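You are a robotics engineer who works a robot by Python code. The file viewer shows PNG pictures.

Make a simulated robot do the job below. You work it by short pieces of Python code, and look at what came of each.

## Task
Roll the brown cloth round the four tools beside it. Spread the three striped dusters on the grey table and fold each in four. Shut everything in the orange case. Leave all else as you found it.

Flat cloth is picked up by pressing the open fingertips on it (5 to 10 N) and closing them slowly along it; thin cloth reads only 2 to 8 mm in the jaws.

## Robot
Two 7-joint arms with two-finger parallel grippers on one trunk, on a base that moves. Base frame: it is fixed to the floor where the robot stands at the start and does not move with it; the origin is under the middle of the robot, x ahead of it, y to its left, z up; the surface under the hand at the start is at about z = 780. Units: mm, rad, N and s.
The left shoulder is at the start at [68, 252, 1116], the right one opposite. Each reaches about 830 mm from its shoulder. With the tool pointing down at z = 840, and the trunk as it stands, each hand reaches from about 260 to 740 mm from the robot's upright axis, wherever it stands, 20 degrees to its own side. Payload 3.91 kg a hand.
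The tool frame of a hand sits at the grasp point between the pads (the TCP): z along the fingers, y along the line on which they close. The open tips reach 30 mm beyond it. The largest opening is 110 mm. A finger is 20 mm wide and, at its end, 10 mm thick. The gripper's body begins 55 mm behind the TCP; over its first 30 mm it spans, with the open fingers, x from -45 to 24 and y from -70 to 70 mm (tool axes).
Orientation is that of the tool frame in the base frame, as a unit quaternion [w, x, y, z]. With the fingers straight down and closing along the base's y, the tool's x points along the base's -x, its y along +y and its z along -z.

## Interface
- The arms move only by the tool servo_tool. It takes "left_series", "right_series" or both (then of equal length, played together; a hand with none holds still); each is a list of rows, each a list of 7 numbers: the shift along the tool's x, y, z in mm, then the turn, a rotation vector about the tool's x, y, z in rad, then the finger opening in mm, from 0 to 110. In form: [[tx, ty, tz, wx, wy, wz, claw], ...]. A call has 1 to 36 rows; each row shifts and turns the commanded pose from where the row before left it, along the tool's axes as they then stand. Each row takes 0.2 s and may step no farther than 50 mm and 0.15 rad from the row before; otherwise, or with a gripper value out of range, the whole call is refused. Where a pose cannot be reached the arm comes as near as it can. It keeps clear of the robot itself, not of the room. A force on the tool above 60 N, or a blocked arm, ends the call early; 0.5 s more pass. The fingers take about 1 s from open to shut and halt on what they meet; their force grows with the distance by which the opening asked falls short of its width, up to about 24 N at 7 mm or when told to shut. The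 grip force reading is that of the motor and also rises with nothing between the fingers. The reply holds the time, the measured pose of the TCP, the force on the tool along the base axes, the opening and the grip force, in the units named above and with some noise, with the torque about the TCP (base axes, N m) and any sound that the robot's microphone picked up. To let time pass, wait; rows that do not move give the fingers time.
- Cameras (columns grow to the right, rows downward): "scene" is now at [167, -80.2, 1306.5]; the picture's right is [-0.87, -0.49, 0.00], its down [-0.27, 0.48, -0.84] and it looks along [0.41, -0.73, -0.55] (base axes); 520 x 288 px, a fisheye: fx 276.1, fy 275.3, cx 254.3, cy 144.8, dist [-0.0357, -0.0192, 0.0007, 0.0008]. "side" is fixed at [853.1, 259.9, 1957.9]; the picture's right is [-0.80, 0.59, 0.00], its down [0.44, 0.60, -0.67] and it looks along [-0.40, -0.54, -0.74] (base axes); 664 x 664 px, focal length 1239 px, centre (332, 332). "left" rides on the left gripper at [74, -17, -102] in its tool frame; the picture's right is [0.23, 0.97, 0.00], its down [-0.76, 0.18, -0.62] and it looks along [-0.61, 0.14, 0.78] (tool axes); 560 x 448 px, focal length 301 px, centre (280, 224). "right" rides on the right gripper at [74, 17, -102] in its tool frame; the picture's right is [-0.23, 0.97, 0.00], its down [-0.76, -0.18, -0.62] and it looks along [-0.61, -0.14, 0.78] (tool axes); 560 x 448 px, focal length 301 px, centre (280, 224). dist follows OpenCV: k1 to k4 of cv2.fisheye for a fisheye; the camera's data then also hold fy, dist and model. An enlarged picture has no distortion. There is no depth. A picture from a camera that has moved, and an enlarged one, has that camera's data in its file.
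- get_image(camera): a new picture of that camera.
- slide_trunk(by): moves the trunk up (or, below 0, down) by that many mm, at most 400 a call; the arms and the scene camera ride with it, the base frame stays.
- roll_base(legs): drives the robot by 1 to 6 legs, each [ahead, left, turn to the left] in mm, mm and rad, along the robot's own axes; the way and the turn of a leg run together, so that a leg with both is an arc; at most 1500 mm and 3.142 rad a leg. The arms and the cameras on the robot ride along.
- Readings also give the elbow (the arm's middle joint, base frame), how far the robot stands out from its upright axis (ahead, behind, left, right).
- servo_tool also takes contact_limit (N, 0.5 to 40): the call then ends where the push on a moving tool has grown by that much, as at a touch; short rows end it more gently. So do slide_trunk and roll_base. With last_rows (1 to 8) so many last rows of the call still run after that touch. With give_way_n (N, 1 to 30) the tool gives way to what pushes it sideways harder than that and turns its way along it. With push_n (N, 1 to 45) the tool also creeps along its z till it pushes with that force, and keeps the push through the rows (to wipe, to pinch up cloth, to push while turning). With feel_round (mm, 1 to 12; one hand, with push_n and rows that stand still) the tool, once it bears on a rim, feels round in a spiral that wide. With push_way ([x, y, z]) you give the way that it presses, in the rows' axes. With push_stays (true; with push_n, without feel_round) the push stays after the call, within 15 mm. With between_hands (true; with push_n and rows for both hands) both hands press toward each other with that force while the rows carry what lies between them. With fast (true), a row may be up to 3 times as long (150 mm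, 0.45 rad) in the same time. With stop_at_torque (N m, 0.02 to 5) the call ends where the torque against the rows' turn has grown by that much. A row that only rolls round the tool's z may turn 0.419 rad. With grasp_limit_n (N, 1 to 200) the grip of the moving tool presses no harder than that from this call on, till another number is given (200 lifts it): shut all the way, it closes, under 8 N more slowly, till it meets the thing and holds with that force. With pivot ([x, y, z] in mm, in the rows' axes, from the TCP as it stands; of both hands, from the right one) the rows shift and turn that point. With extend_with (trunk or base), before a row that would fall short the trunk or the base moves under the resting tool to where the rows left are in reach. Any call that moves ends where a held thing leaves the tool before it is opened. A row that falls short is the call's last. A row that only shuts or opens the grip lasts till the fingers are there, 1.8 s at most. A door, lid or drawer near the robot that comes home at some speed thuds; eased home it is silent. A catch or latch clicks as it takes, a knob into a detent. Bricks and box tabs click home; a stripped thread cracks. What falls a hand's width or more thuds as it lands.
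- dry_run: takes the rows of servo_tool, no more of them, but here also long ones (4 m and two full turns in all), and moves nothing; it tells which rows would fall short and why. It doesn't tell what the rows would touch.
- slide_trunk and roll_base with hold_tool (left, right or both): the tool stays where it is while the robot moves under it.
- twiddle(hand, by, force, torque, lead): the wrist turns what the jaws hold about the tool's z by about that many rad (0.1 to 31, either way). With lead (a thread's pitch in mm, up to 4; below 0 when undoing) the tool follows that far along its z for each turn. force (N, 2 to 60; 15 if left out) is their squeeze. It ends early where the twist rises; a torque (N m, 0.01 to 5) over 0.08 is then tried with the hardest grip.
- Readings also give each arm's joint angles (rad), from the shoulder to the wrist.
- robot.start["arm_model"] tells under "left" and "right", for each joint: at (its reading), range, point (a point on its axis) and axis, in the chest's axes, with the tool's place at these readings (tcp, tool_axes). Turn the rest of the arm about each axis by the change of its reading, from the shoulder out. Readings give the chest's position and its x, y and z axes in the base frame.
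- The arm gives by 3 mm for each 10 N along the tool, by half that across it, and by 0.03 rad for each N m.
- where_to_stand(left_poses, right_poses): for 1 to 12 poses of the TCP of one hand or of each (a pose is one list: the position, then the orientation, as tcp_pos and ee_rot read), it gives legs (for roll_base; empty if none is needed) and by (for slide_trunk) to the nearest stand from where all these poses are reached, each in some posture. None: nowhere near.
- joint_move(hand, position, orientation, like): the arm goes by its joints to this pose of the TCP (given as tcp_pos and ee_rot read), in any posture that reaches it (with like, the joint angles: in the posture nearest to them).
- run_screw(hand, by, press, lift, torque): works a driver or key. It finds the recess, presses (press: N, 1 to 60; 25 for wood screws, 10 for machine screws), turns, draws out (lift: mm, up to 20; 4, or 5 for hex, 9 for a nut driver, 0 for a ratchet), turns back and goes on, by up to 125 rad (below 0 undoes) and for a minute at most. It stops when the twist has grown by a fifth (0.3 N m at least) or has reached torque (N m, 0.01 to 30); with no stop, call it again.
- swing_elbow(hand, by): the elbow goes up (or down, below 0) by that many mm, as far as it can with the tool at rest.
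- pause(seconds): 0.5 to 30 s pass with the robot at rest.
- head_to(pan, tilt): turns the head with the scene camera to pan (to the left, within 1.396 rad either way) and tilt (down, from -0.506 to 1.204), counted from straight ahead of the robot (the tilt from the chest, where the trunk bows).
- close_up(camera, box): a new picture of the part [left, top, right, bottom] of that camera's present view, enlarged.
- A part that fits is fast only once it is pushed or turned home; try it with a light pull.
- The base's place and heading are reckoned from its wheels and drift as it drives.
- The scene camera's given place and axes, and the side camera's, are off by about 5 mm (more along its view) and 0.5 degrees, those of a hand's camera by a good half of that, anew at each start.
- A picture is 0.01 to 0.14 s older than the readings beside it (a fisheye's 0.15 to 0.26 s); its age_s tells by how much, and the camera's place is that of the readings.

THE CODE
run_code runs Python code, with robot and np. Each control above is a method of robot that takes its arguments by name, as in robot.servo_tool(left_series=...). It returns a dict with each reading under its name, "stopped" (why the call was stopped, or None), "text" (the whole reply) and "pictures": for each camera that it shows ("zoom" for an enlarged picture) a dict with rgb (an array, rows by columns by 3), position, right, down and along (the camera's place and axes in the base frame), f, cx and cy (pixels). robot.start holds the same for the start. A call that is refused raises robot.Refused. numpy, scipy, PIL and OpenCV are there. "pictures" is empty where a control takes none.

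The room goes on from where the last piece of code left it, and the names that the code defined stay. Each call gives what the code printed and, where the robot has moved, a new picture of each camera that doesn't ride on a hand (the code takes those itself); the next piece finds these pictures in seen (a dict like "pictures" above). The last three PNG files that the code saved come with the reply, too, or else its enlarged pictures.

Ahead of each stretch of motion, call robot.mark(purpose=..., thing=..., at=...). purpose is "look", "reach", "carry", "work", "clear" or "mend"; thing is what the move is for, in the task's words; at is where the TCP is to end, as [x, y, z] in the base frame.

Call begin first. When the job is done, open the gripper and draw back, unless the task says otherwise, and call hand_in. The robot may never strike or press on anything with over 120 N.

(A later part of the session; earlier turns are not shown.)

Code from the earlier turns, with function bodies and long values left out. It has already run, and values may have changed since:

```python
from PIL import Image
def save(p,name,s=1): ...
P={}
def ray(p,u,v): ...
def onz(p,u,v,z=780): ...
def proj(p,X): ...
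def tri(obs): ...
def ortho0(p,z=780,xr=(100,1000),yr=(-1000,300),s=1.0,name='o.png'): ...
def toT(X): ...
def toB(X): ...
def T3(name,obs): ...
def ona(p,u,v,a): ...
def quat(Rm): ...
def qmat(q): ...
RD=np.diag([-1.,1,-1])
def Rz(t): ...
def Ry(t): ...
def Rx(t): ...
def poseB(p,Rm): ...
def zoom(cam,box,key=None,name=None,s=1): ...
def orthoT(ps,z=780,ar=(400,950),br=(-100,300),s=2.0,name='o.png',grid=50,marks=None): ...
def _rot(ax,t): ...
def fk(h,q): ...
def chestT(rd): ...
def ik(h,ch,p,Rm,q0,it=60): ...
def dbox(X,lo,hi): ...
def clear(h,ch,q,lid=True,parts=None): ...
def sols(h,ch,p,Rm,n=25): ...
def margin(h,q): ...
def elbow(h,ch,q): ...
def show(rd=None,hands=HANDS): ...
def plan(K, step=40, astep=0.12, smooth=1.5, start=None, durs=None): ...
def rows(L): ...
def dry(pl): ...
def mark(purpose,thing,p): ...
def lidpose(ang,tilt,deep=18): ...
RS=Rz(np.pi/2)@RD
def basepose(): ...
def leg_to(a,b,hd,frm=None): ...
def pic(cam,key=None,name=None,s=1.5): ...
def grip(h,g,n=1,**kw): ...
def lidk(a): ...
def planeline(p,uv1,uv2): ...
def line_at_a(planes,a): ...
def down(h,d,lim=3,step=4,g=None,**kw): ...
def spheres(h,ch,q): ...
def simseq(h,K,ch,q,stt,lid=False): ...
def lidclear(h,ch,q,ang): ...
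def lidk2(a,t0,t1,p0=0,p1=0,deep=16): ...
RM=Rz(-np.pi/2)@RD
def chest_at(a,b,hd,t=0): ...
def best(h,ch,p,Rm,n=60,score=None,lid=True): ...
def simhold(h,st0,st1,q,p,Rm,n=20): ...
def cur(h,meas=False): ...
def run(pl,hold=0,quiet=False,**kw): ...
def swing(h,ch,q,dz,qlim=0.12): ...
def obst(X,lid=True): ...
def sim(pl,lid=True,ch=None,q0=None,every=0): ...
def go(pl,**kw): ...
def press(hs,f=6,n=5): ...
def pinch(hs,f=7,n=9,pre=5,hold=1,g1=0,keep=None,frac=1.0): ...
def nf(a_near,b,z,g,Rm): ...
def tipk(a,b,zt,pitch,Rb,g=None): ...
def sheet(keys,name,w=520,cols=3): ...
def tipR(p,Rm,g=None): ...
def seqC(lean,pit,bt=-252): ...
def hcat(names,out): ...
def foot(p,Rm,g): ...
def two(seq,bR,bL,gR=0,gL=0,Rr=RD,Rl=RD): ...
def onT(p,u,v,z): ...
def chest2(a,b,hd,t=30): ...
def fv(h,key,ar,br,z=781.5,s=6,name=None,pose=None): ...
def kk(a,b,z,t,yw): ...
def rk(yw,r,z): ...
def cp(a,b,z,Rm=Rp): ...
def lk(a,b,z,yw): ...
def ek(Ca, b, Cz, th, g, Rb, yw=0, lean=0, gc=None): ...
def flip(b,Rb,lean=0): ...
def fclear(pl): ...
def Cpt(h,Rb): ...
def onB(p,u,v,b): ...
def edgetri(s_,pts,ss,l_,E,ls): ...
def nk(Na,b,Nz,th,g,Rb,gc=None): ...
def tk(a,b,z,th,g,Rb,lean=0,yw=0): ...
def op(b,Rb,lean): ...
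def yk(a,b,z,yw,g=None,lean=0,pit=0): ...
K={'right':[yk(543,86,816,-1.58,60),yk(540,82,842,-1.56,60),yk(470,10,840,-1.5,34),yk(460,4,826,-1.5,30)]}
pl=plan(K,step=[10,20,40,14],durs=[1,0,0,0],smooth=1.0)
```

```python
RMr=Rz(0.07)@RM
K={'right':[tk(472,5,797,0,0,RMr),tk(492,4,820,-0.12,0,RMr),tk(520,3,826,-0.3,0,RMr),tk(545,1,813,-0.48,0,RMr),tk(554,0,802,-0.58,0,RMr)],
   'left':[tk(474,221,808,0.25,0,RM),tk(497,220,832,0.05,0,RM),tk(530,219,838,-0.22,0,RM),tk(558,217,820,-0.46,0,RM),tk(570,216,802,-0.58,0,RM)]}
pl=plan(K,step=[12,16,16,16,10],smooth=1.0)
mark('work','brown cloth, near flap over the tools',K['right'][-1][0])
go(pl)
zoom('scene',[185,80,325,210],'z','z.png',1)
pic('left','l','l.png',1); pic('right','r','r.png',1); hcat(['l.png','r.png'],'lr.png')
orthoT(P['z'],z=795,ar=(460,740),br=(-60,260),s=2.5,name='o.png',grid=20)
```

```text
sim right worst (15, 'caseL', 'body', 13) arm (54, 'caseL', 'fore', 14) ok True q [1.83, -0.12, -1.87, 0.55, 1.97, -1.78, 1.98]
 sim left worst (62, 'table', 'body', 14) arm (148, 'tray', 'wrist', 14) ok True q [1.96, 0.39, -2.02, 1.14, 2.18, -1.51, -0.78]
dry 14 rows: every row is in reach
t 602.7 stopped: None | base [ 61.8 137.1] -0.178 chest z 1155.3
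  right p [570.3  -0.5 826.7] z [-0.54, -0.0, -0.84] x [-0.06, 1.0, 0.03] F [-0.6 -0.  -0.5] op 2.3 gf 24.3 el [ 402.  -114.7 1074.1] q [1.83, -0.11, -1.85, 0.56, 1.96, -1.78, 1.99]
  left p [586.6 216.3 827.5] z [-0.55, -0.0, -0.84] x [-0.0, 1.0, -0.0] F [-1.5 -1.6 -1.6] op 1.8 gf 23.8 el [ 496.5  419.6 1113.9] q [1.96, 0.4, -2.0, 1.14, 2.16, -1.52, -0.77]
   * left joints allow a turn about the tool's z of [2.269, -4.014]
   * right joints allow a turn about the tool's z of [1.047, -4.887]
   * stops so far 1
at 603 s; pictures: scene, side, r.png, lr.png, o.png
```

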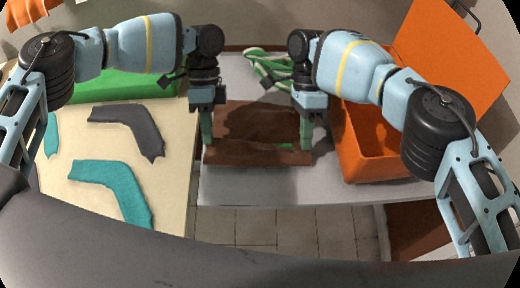

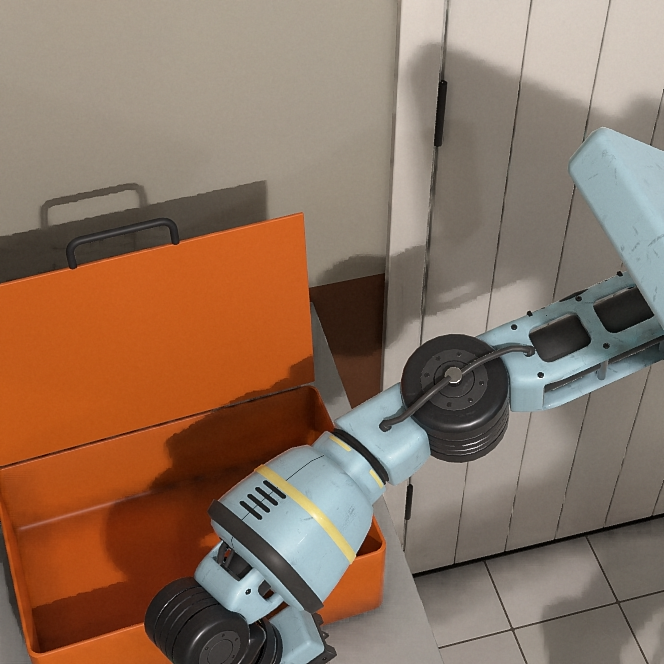

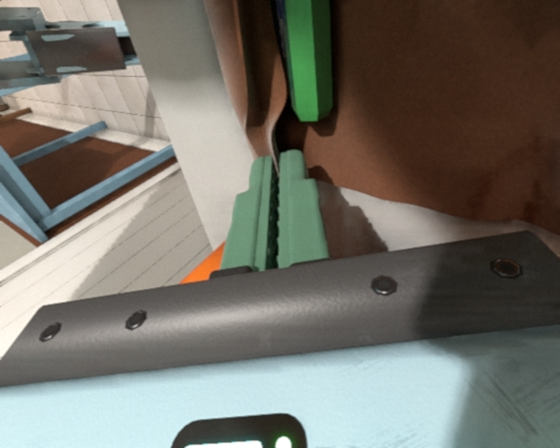

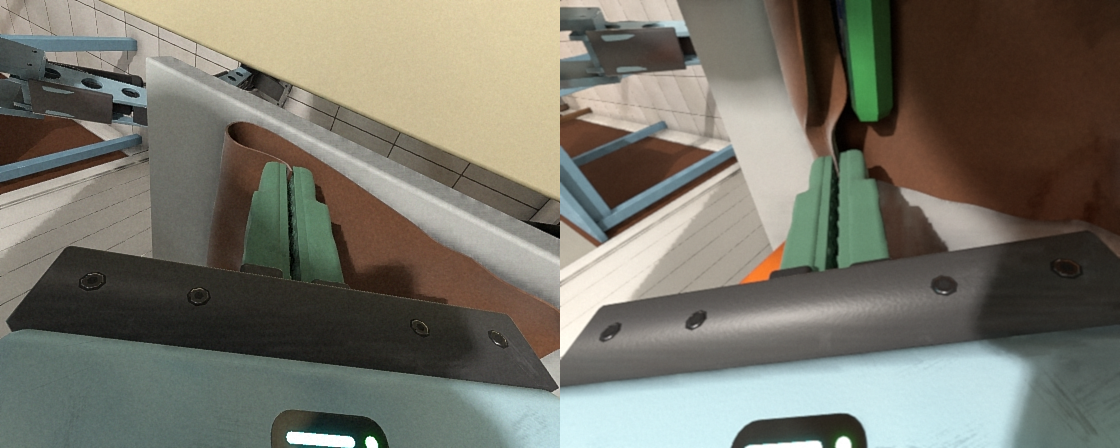

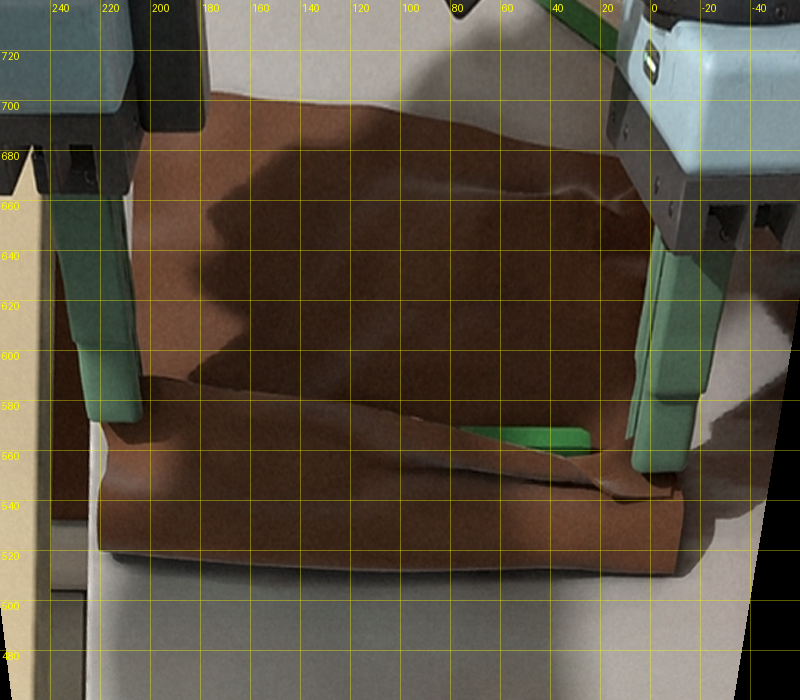

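```python
def yt(a,b,z,yw,g=None,lean=0,pit=0): return tipR((a,b,z),Rx(-lean)@Ry(-pit)@Rz(yw)@RD,g)
K={'right':[tk(555,0,802,-0.58,17,RMr),tk(580,0,797,-0.5,17,RMr),tk(590,4,812,-0.35,20,RMr),yt(625,25,845,0.0,26,0.1,0),yt(660,0,835,1.5,34,0.14,0.05)],
   'left':[tk(571,216,802,-0.58,17,RM),tk(586,216,799,-0.5,17,RM),tk(596,216,814,-0.35,20,RM),tk(660,208,830,0,28,RM),tk(702,204,812,0,34,RM)]}
pl=plan(K,step=[10,10,16,40,40],astep=0.14,durs=[1.5,0,0,0,0],smooth=1.0)
mark('reach','brown cloth, far corners',K['right'][-1][0])
go(pl)
zoom('scene',[185,80,325,210],'z','z.png',1)
pic('left','l','l.png',1); pic('right','r','r.png',1); hcat(['l.png','r.png'],'lr.png')
orthoT(P['z'],z=795,ar=(460,740),br=(-60,260),s=2.5,name='o.png',grid=20)
```

```text
sim right worst (13, 'caseL', 'body', 4) arm (53, 'caseL', 'fore', 0) ok True q [1.99, -0.01, -1.87, 0.92, 1.59, -1.37, -0.74]
 sim left worst (62, 'table', 'body', 0) arm (148, 'tray', 'wrist', 0) ok True q [2.06, 0.36, -2.06, 1.12, 1.82, -1.17, -0.68]
dry 28 rows: every row is in reach
t 608.9 stopped: None | base [ 61.8 137.1] -0.178 chest z 1156.3
  right p [658.3   3.8 864.2] z [0.04, -0.14, -0.99] x [-0.08, -0.99, 0.13] F [-0.6 -0.2 -0.4] op 33.4 gf 0.0 el [ 407.7 -146.8 1125. ] q [1.98, -0.02, -1.86, 0.91, 1.58, -1.38, -0.74]
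  left p [702.9 203.7 842. ] z [-0.0, -0.0, -1.0] x [0.0, 1.0, -0.0] F [-0.7  0.1 -0.3] op 34.5 gf 0.1 el [ 499.   406.8 1143. ] q [2.05, 0.36, -2.04, 1.12, 1.81, -1.18, -0.69]
   * left joints allow a turn about the tool's z of [2.269, -3.84]
   * right joints allow a turn about the tool's z of [3.665, -2.269]
   * stops so far 1
at 609 s; pictures: scene, side, r.png, lr.png, o.png
```

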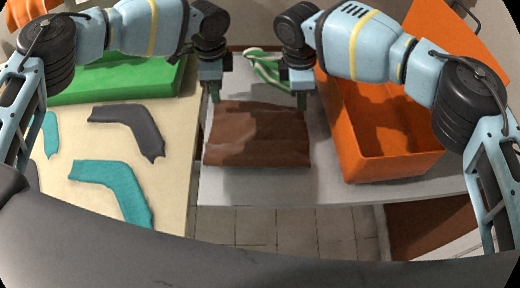

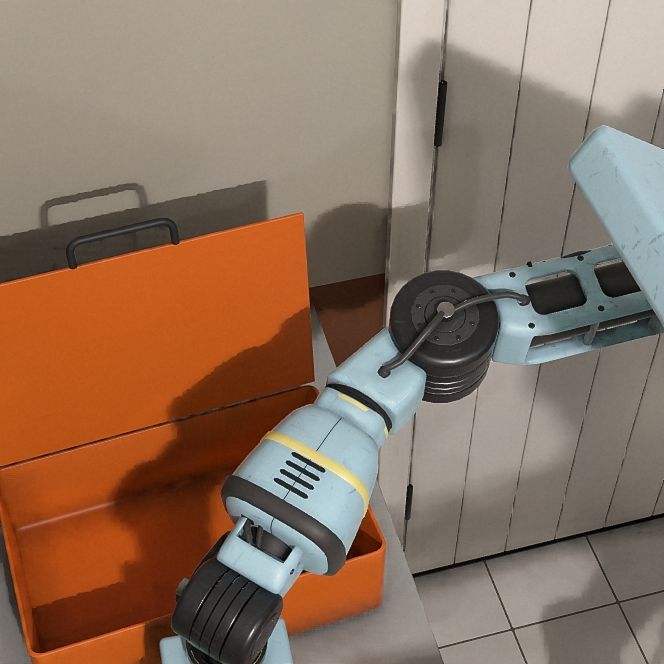

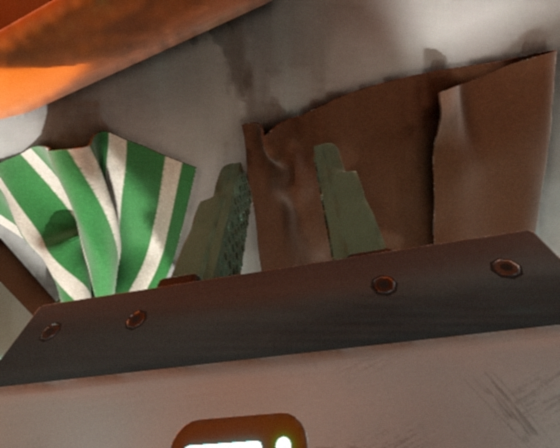

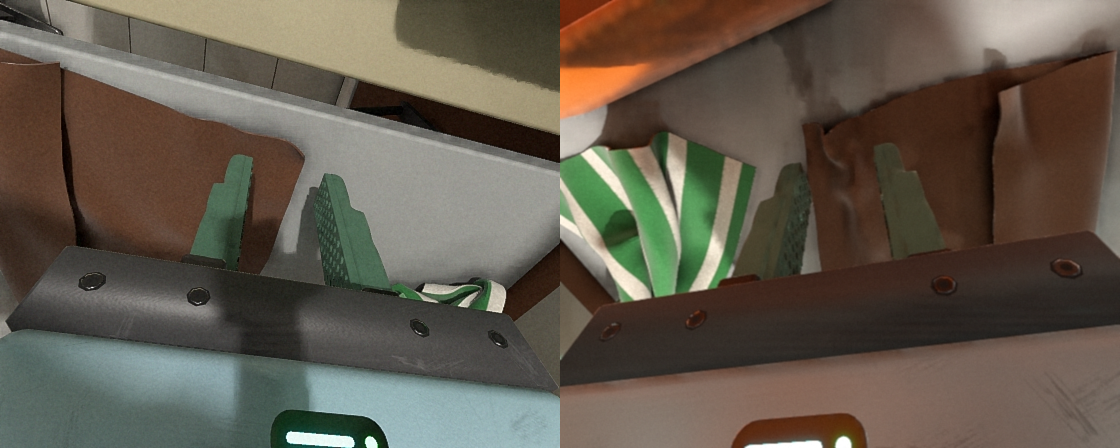

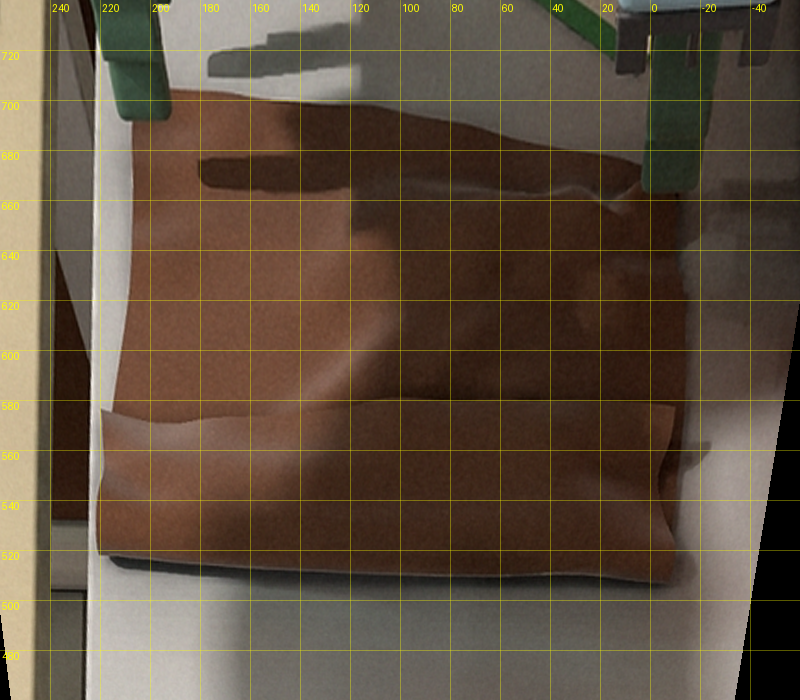

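```python
zoom('right',[200,90,340,202],'rz','b.png',1);zoom('left',[220,100,360,212],'lz','a.png',1);hcat(['a.png','b.png'],'c.png')
fv('left','l',(650,750),(160,240),z=783,s=6,name='a.png');fv('right','r',(620,720),(-40,40),z=786,s=6,name='b.png');hcat(['a.png','b.png'],'d.png')
Image.open('c.png').save('c.png');Image.open('d.png').save('d.png')
```

```text
at 609 s; pictures: b.png, c.png, d.png
```

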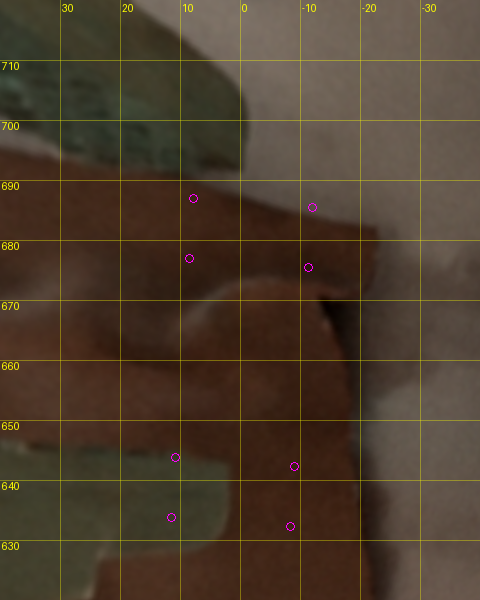

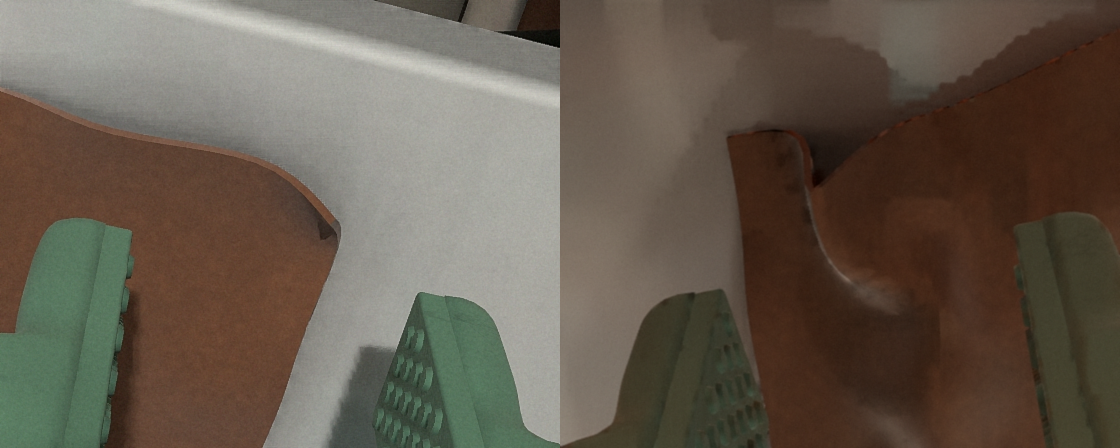

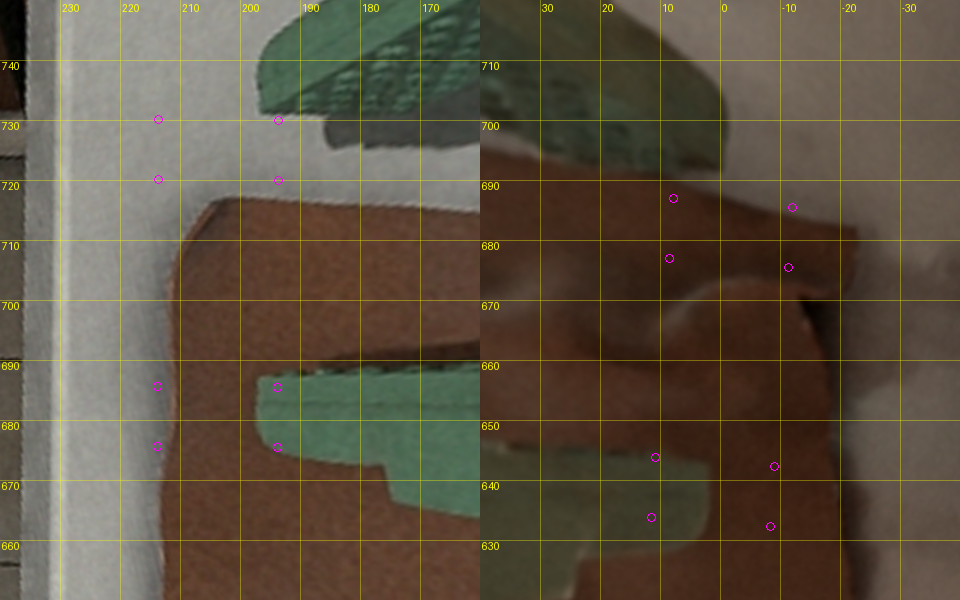

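```python
K={'left':[ek(724,208,790,0,31,RM),ek(724,208,780.0,0,31,RM)],'right':[ek(682,-5,796,0.03,32,RS,yw=-0.05,lean=0.12),ek(682,-5,781.6,0.03,32,RS,yw=-0.05,lean=0.12)]}
pl=plan(K,step=[14,5],smooth=0.6)
mark('work','brown cloth, far corners',K['right'][-1][0])
go(pl,hold=1)
pinch(['left','right'],f=None,n=6,pre=0,hold=2,keep={'left':(-1,0,0),'right':(-0.5,0,0)},frac=0.9)
zoom('left',[180,90,380,250],'lz','a.png',1);zoom('right',[180,90,380,250],'rz','b.png',1);hcat(['a.png','b.png'],'c.png')
```

```text
sim left worst (84, 'table', 'body', 7) arm (158, 'wallB', 'wrist', 3) ok True q [1.98, 0.33, -2.04, 1.03, 1.8, -1.14, -0.73]
 sim right worst (8, 'caseL', 'cam', 7) arm (70, 'caseL', 'fore', 7) ok True q [1.87, -0.08, -1.88, 0.72, 1.58, -1.32, -0.87]
dry 7 rows: every row is in reach
t 610.9 stopped: None | base [ 61.8 137.1] -0.178 chest z 1155.0
  left p [708.6 208.2 809.8] z [-0.0, -0.0, -1.0] x [-0.0, 1.0, -0.0] F [-0.5 -0.1 -0.1] op 31.5 gf 0.1 el [ 499.   398.3 1123.9] q [2.0, 0.33, -2.07, 1.04, 1.83, -1.13, -0.73]
  right p [665.6  -0.4 811.8] z [0.02, -0.12, -0.99] x [-0.05, -0.99, 0.12] F [-0.8 -0.1  0.2] op 30.4 gf 0.4 el [ 404.4 -124.4 1086.9] q [1.87, -0.08, -1.86, 0.72, 1.56, -1.33, -0.87]
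   * left joints allow a turn about the tool's z of [2.269, -3.84]
   * right joints allow a turn about the tool's z of [3.84, -2.094]
   * stops so far 1
t 612.7 stopped: None | base [ 61.8 137.1] -0.178 chest z 1156.4
  left p [695.9 208.  811.8] z [0.0, 0.0, -1.0] x [-0.01, 1.0, 0.0] F [ 0.2 -0.2  2.7] op 4.6 gf 4.5 el [ 498.4  406.6 1131. ] q [2.01, 0.35, -2.08, 1.12, 1.8, -1.12, -0.67]
  right p [658.6  -0.4 811.2] z [0.03, -0.12, -0.99] x [-0.05, -0.99, 0.12] F [-0.1 -0.   2. ] op 2.8 gf 23.8 el [ 405.2 -135.  1093. ] q [1.88, -0.05, -1.9, 0.79, 1.58, -1.3, -0.82]
   * left_mean force [-0.16, -0.28, 2.84]
   * right_mean force [-0.05, -0.09, 2.1]
   * left joints allow a turn about the tool's z of [2.269, -3.84]
   * right joints allow a turn about the tool's z of [3.84, -2.094]
   * stops so far 1
at 613 s; pictures: scene, side, a.png, b.png, c.png
```

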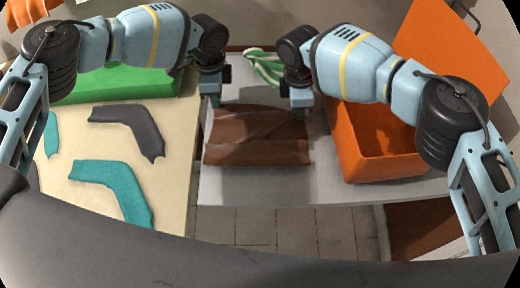

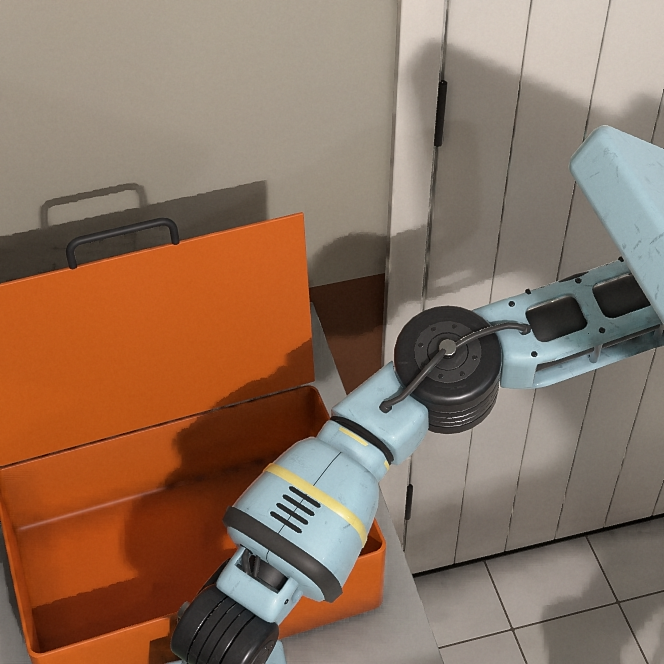

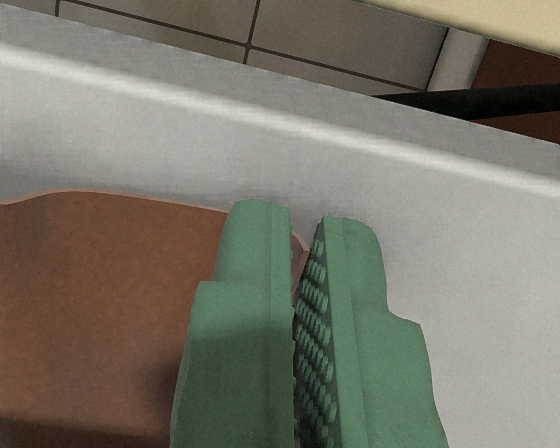

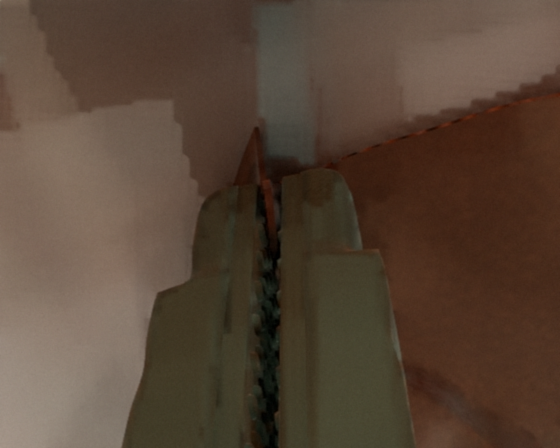

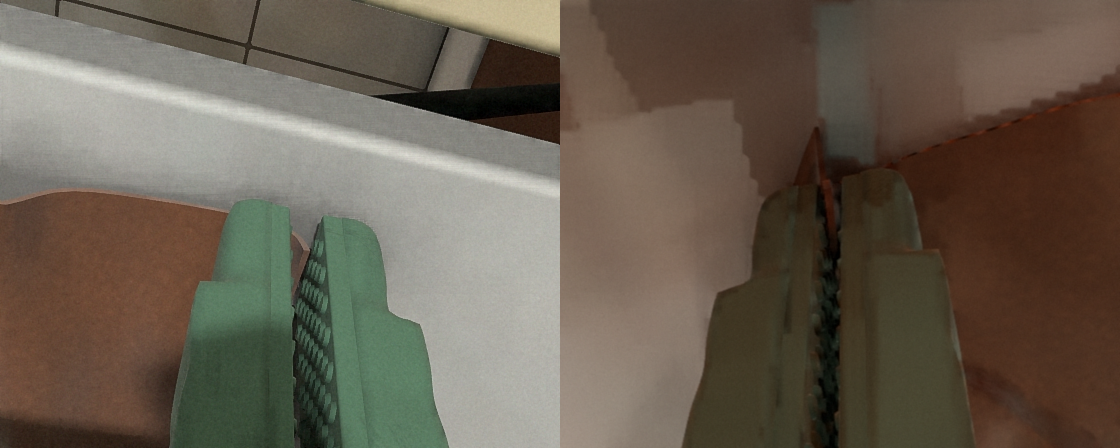

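```python
RSr=Rz(-0.05)@RS
K={'right':[tk(654,-4,795,0.05,0,RSr,0.12)],'left':[tk(692,208,797,0.03,0,RM)]}
mark('work','brown cloth, far flap over the tools',(492,-3,800))
run(plan(K,step=5,smooth=0.5),hold=1)
zoom('left',[180,90,380,250],'lz','a.png',1);zoom('right',[180,90,380,250],'rz','b.png',1);hcat(['a.png','b.png'],'c.png')
zoom('scene',[185,80,325,210],'z','z.png',1)
```

```text
t 613.8 stopped: None | base [ 61.8 137.1] -0.178 chest z 1156.4
  right p [652.4  -0.  824.8] z [0.05, -0.12, -0.99] x [-0.06, -0.99, 0.12] F [-0.8  0.  -0.5] op 2.8 gf 24.4 el [ 405.  -150.9 1104.9] q [1.92, -0.0, -1.89, 0.91, 1.56, -1.3, -0.74]
  left p [690.4 208.2 825.9] z [0.03, 0.0, -1.0] x [-0.0, 1.0, 0.0] F [-0.7 -0.3  0.2] op 1.8 gf 24.2 el [ 497.3  416.7 1143.9] q [2.05, 0.39, -2.08, 1.21, 1.76, -1.1, -0.61]
   * left joints allow a turn about the tool's z of [2.269, -3.665]
   * right joints allow a turn about the tool's z of [3.665, -2.269]
   * stops so far 1
at 614 s; pictures: scene, side, b.png, c.png, z.png
```

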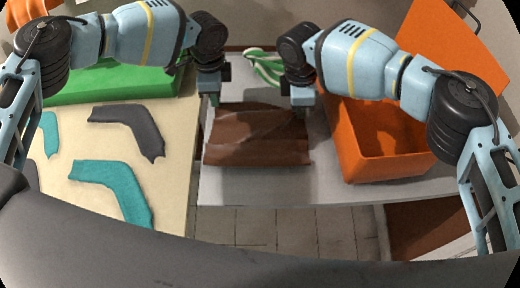

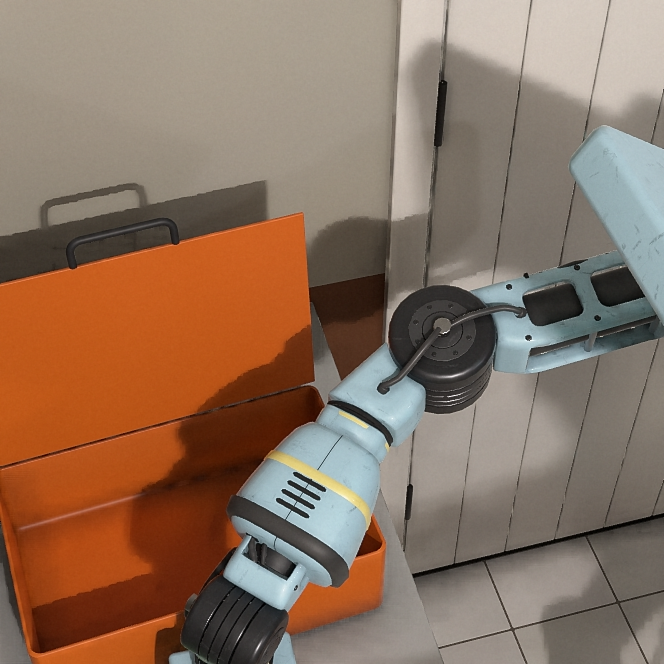

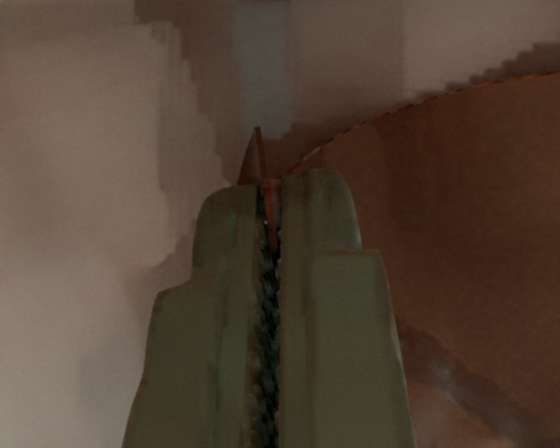

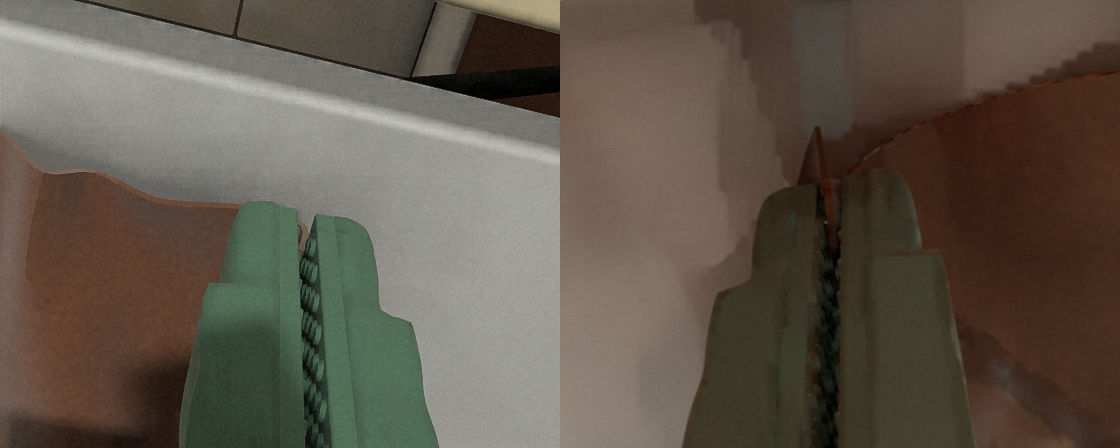

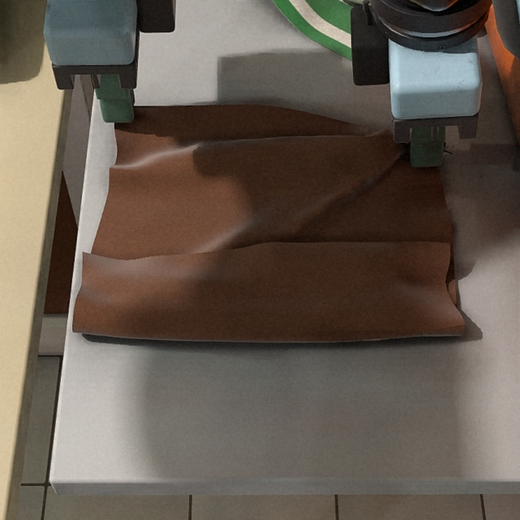

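```python
K={'right':[tk(638,-4,834,0.15,0,RSr,0.10),tk(605,-4,867,0.3,0,RSr,0.06),tk(563,-3,879,0.45,0,RS,0.03)],
   'left':[tk(668,209,856,0.15,0,RM),tk(620,211,904,0.3,0,RM),tk(560,213,920,0.45,0,RM)]}
pl=plan(K,step=24,smooth=1.0)
go(pl,hold=1)
zoom('scene',[185,70,325,200],'z','z.png',1)
pic('left','l','l.png',1); pic('right','r','r.png',1); hcat(['l.png','r.png'],'lr.png')
Image.open('z.png').save('z.png');Image.open('lr.png').save('lr.png')
```

```text
sim right worst (22, 'caseL', 'cam', 0) arm (78, 'lid', 'elbow', 8) ok True q [2.17, 0.37, -1.96, 1.92, 1.11, -1.18, -0.04]
 sim left worst (98, 'table', 'body', 0) arm (178, 'tray', 'wrist', 0) ok True q [2.48, 0.58, -2.19, 2.21, 1.2, -1.16, 0.31]
dry 10 rows: every row is in reach
t 616.3 stopped: None | base [ 61.8 137.1] -0.178 chest z 1154.8
  right p [549.3  -2.3 906.1] z [0.44, -0.02, -0.9] x [-0.01, -1.0, 0.02] F [-0.8  2.9 -0.1] op 2.8 gf 23.7 el [ 371.2 -273.1 1181. ] q [2.16, 0.38, -1.94, 1.92, 1.11, -1.18, -0.05]
  left p [546.8 213.5 947.4] z [0.44, -0.01, -0.9] x [0.01, 1.0, -0.0] F [ 0.1 -1.7 -0.6] op 1.8 gf 23.7 el [ 459.5  487.9 1260.1] q [2.48, 0.59, -2.18, 2.22, 1.2, -1.17, 0.3]
   * left joints allow a turn about the tool's z of [3.491, -3.142]
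   * right joints allow a turn about the tool's z of [4.363, -3.142]
   * stops so far 1
at 616 s; pictures: scene, side, r.png, z.png, lr.png
```

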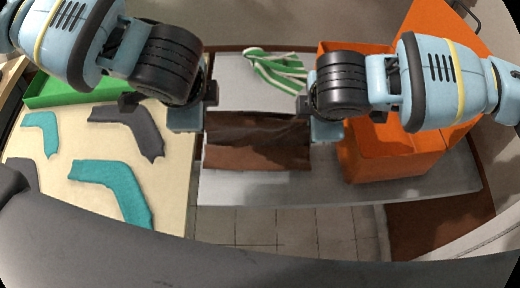

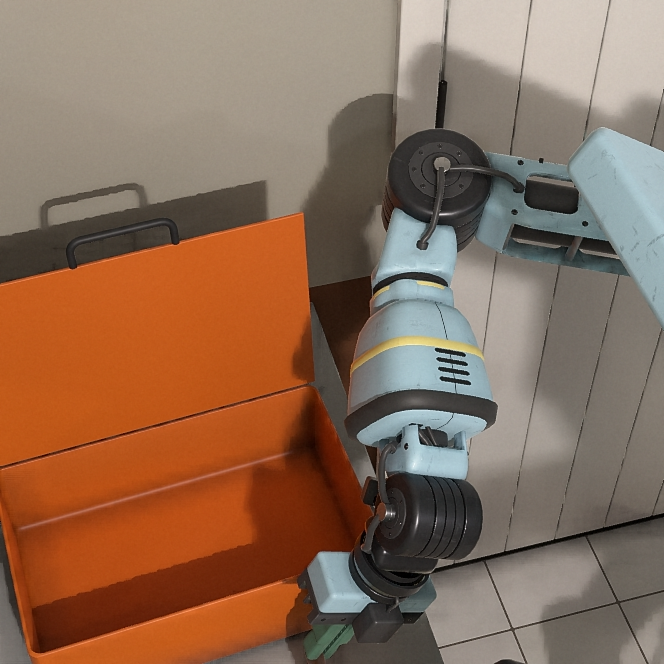

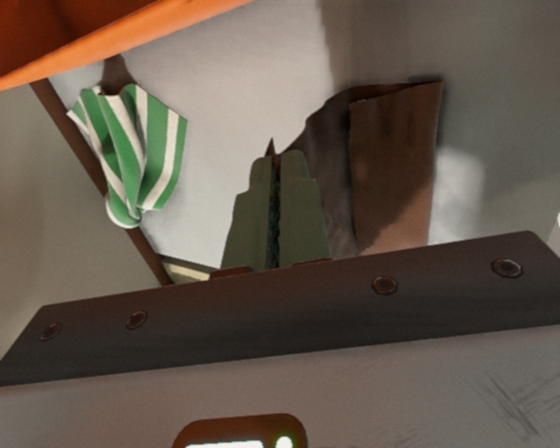

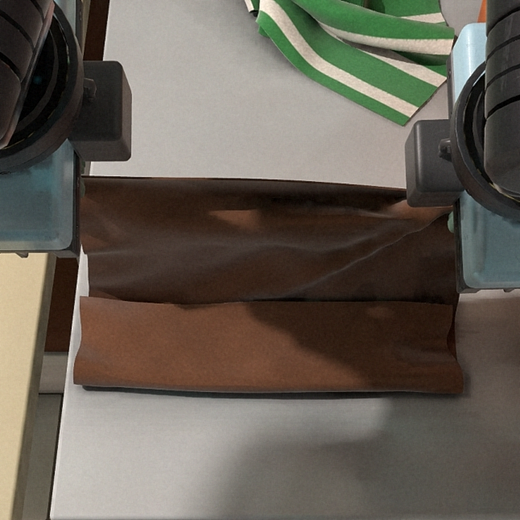

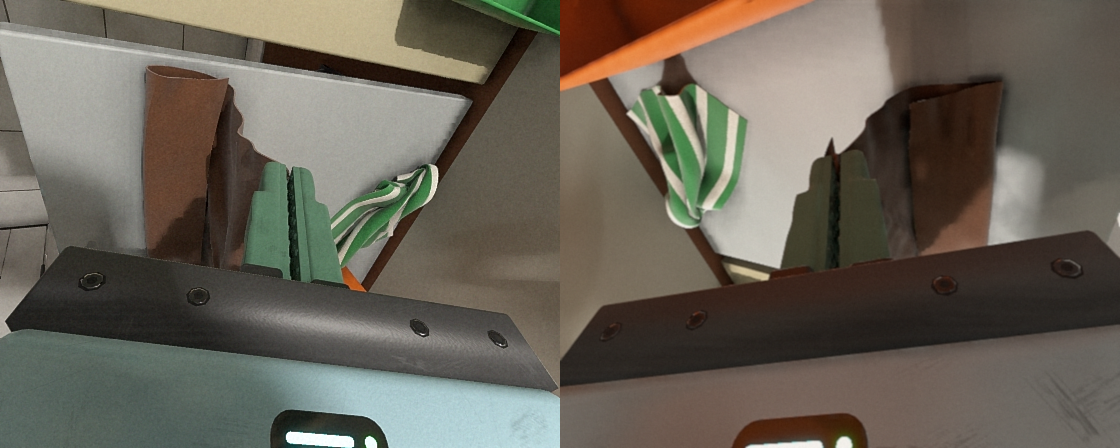

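```python
orthoT(P['z'],z=793,ar=(460,640),br=(-60,260),s=3,name='o.png',grid=20)
zoom('left',[120,40,320,200],'lz','a.png',1);zoom('right',[260,50,460,210],'rz','b.png',1);hcat(['a.png','b.png'],'c.png')
Image.open('o.png').save('o.png');Image.open('c.png').save('c.png')
```

```text
at 616 s; pictures: b.png, o.png, c.png
```

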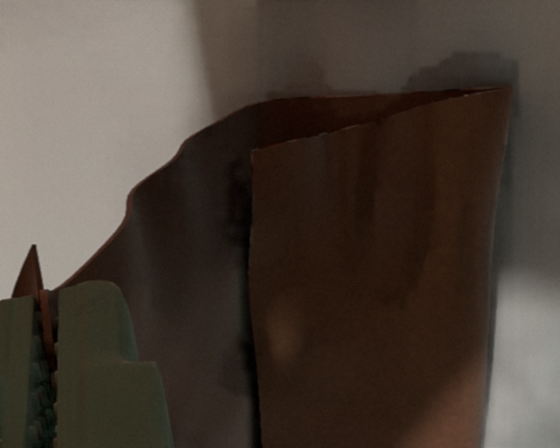

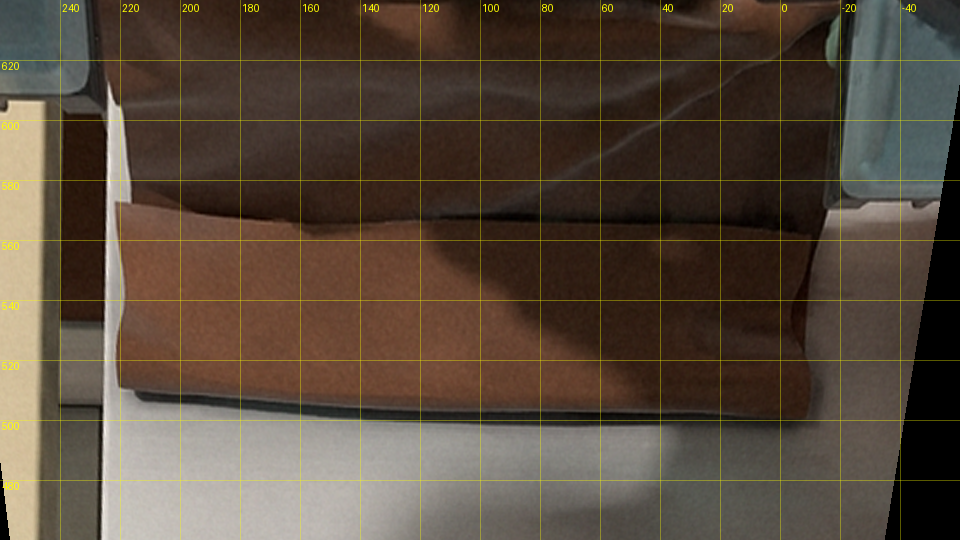

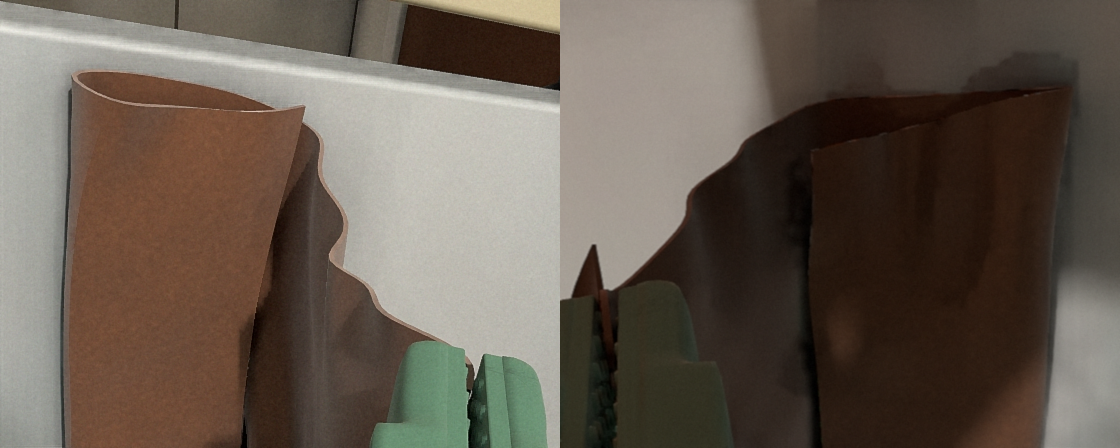

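```python
K={'right':[tk(524,-3,878,0.6,0,RS),tk(490,-3,857,0.75,0,RS),tk(471,-3,823,0.9,0,RS),tk(476,-3,794,1.0,0,RS)],
   'left':[tk(510,211,908,0.6,0,RM),tk(468,211,875,0.75,0,RM),tk(448,211,830,0.9,0,RM),tk(450,211,795,1.0,0,RM)]}
pl=plan(K,step=22,smooth=1.0)
fclear(pl)
go(pl,hold=1)
zoom('scene',[185,100,325,230],'z','z.png',1)
pic('left','l','l.png',1); pic('right','r','r.png',1); hcat(['l.png','r.png'],'lr.png')
orthoT(P['z'],z=793,ar=(400,620),br=(-60,260),s=3,name='o.png',grid=20)
```

```text
fingers vs table right (np.float64(5.6), 11, array([471., -14., 786.]))
 fingers vs table left (np.float64(6.6), 11, array([445., 222., 787.]))
 sim right worst (55, 'table', 'body', 11) arm (64, 'lid', 'elbow', 7) ok True q [1.84, 0.31, -2.3, 2.22, 0.0, -1.61, 0.6]
 sim left worst (23, 'cream', 'body', 11) arm (102, 'cream', 'wrist', 11) ok False q [1.94, 0.07, -2.54, 2.36, 0.38, -1.97, 1.23]
dry 11 rows: left hand would fall short: row 6 (row 6: joint 4 at its end (1 is at the shoulder); short by 14.0 mm and 0.035 rad; another posture of the arm reaches the last pose; with extend_with the robot looks for a place from which the rows are in reach)
Traceback (most recent call last):
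  File "code270", line 5, in <module>
    go(pl,hold=1)
    ~~^^^^^^^^^^^
  File "code55", line 28, in go
    if not dry(pl): raise RuntimeError('short in dry run; not run')
                    ^^^^^^^^^^^^^^^^^^^^^^^^^^^^^^^^^^^^^^^^^^^^^^^
RuntimeError: short in dry run; not run
at 616 s; pictures: scene, side
```

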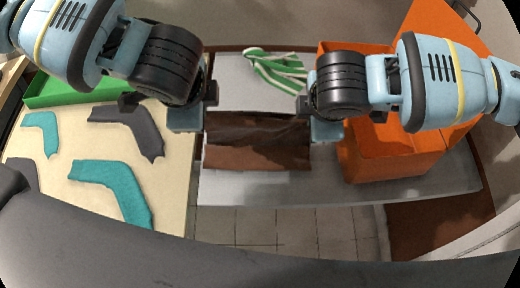

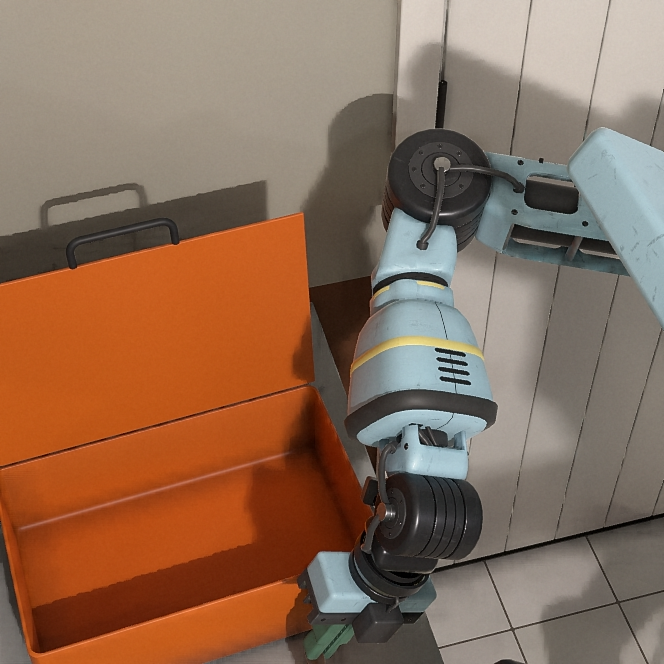

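```python
K['left']=[tk(510,211,908,0.35,0,RM),tk(468,211,875,0.28,0,RM),tk(448,211,830,0.35,0,RM),tk(450,211,793,0.5,0,RM)]
pl=plan(K,step=22,smooth=1.0)
fclear(pl)
go(pl,hold=1)
zoom('scene',[185,100,325,230],'z','z.png',1)
pic('left','l','l.png',1); pic('right','r','r.png',1); hcat(['l.png','r.png'],'lr.png')
orthoT(P['z'],z=793,ar=(400,620),br=(-60,260),s=3,name='o.png',grid=20)
```

```text
fingers vs table right (np.float64(5.6), 10, array([471., -14., 786.]))
 fingers vs table left (np.float64(8.2), 10, array([441., 200., 788.]))
 sim right worst (55, 'table', 'body', 10) arm (64, 'lid', 'elbow', 6) ok True q [1.84, 0.31, -2.3, 2.22, 0.0, -1.61, 0.6]
 sim left worst (65, 'cream', 'body', 10) arm (158, 'cream', 'wrist', 10) ok True q [2.13, 0.37, -2.34, 2.4, 0.69, -1.39, 0.88]
dry 10 rows: every row is in reach
t 618.8 stopped: None | base [ 61.8 137.1] -0.178 chest z 1155.2
  right p [450.3  -3.9 810.3] z [0.84, 0.01, -0.54] x [0.01, -1.0, -0.01] F [-0.7  1.2 -0.3] op 2.8 gf 23.7 el [ 362.1 -269.  1057.8] q [1.8, 0.35, -2.26, 2.22, -0.03, -1.6, 0.54]
  left p [435.9 211.  818.3] z [0.48, -0.0, -0.88] x [-0.0, 1.0, -0.0] F [ 0.7 -0.4  0.9] op 1.8 gf 23.7 el [ 495.9  432.3 1138.9] q [2.06, 0.42, -2.27, 2.39, 0.67, -1.44, 0.81]
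   * left joints allow a turn about the tool's z of [4.189, -4.014]
   * right joints allow a turn about the tool's z of [4.189, -3.84]
   * stops so far 1
at 619 s; pictures: scene, side, r.png, lr.png, o.png
```

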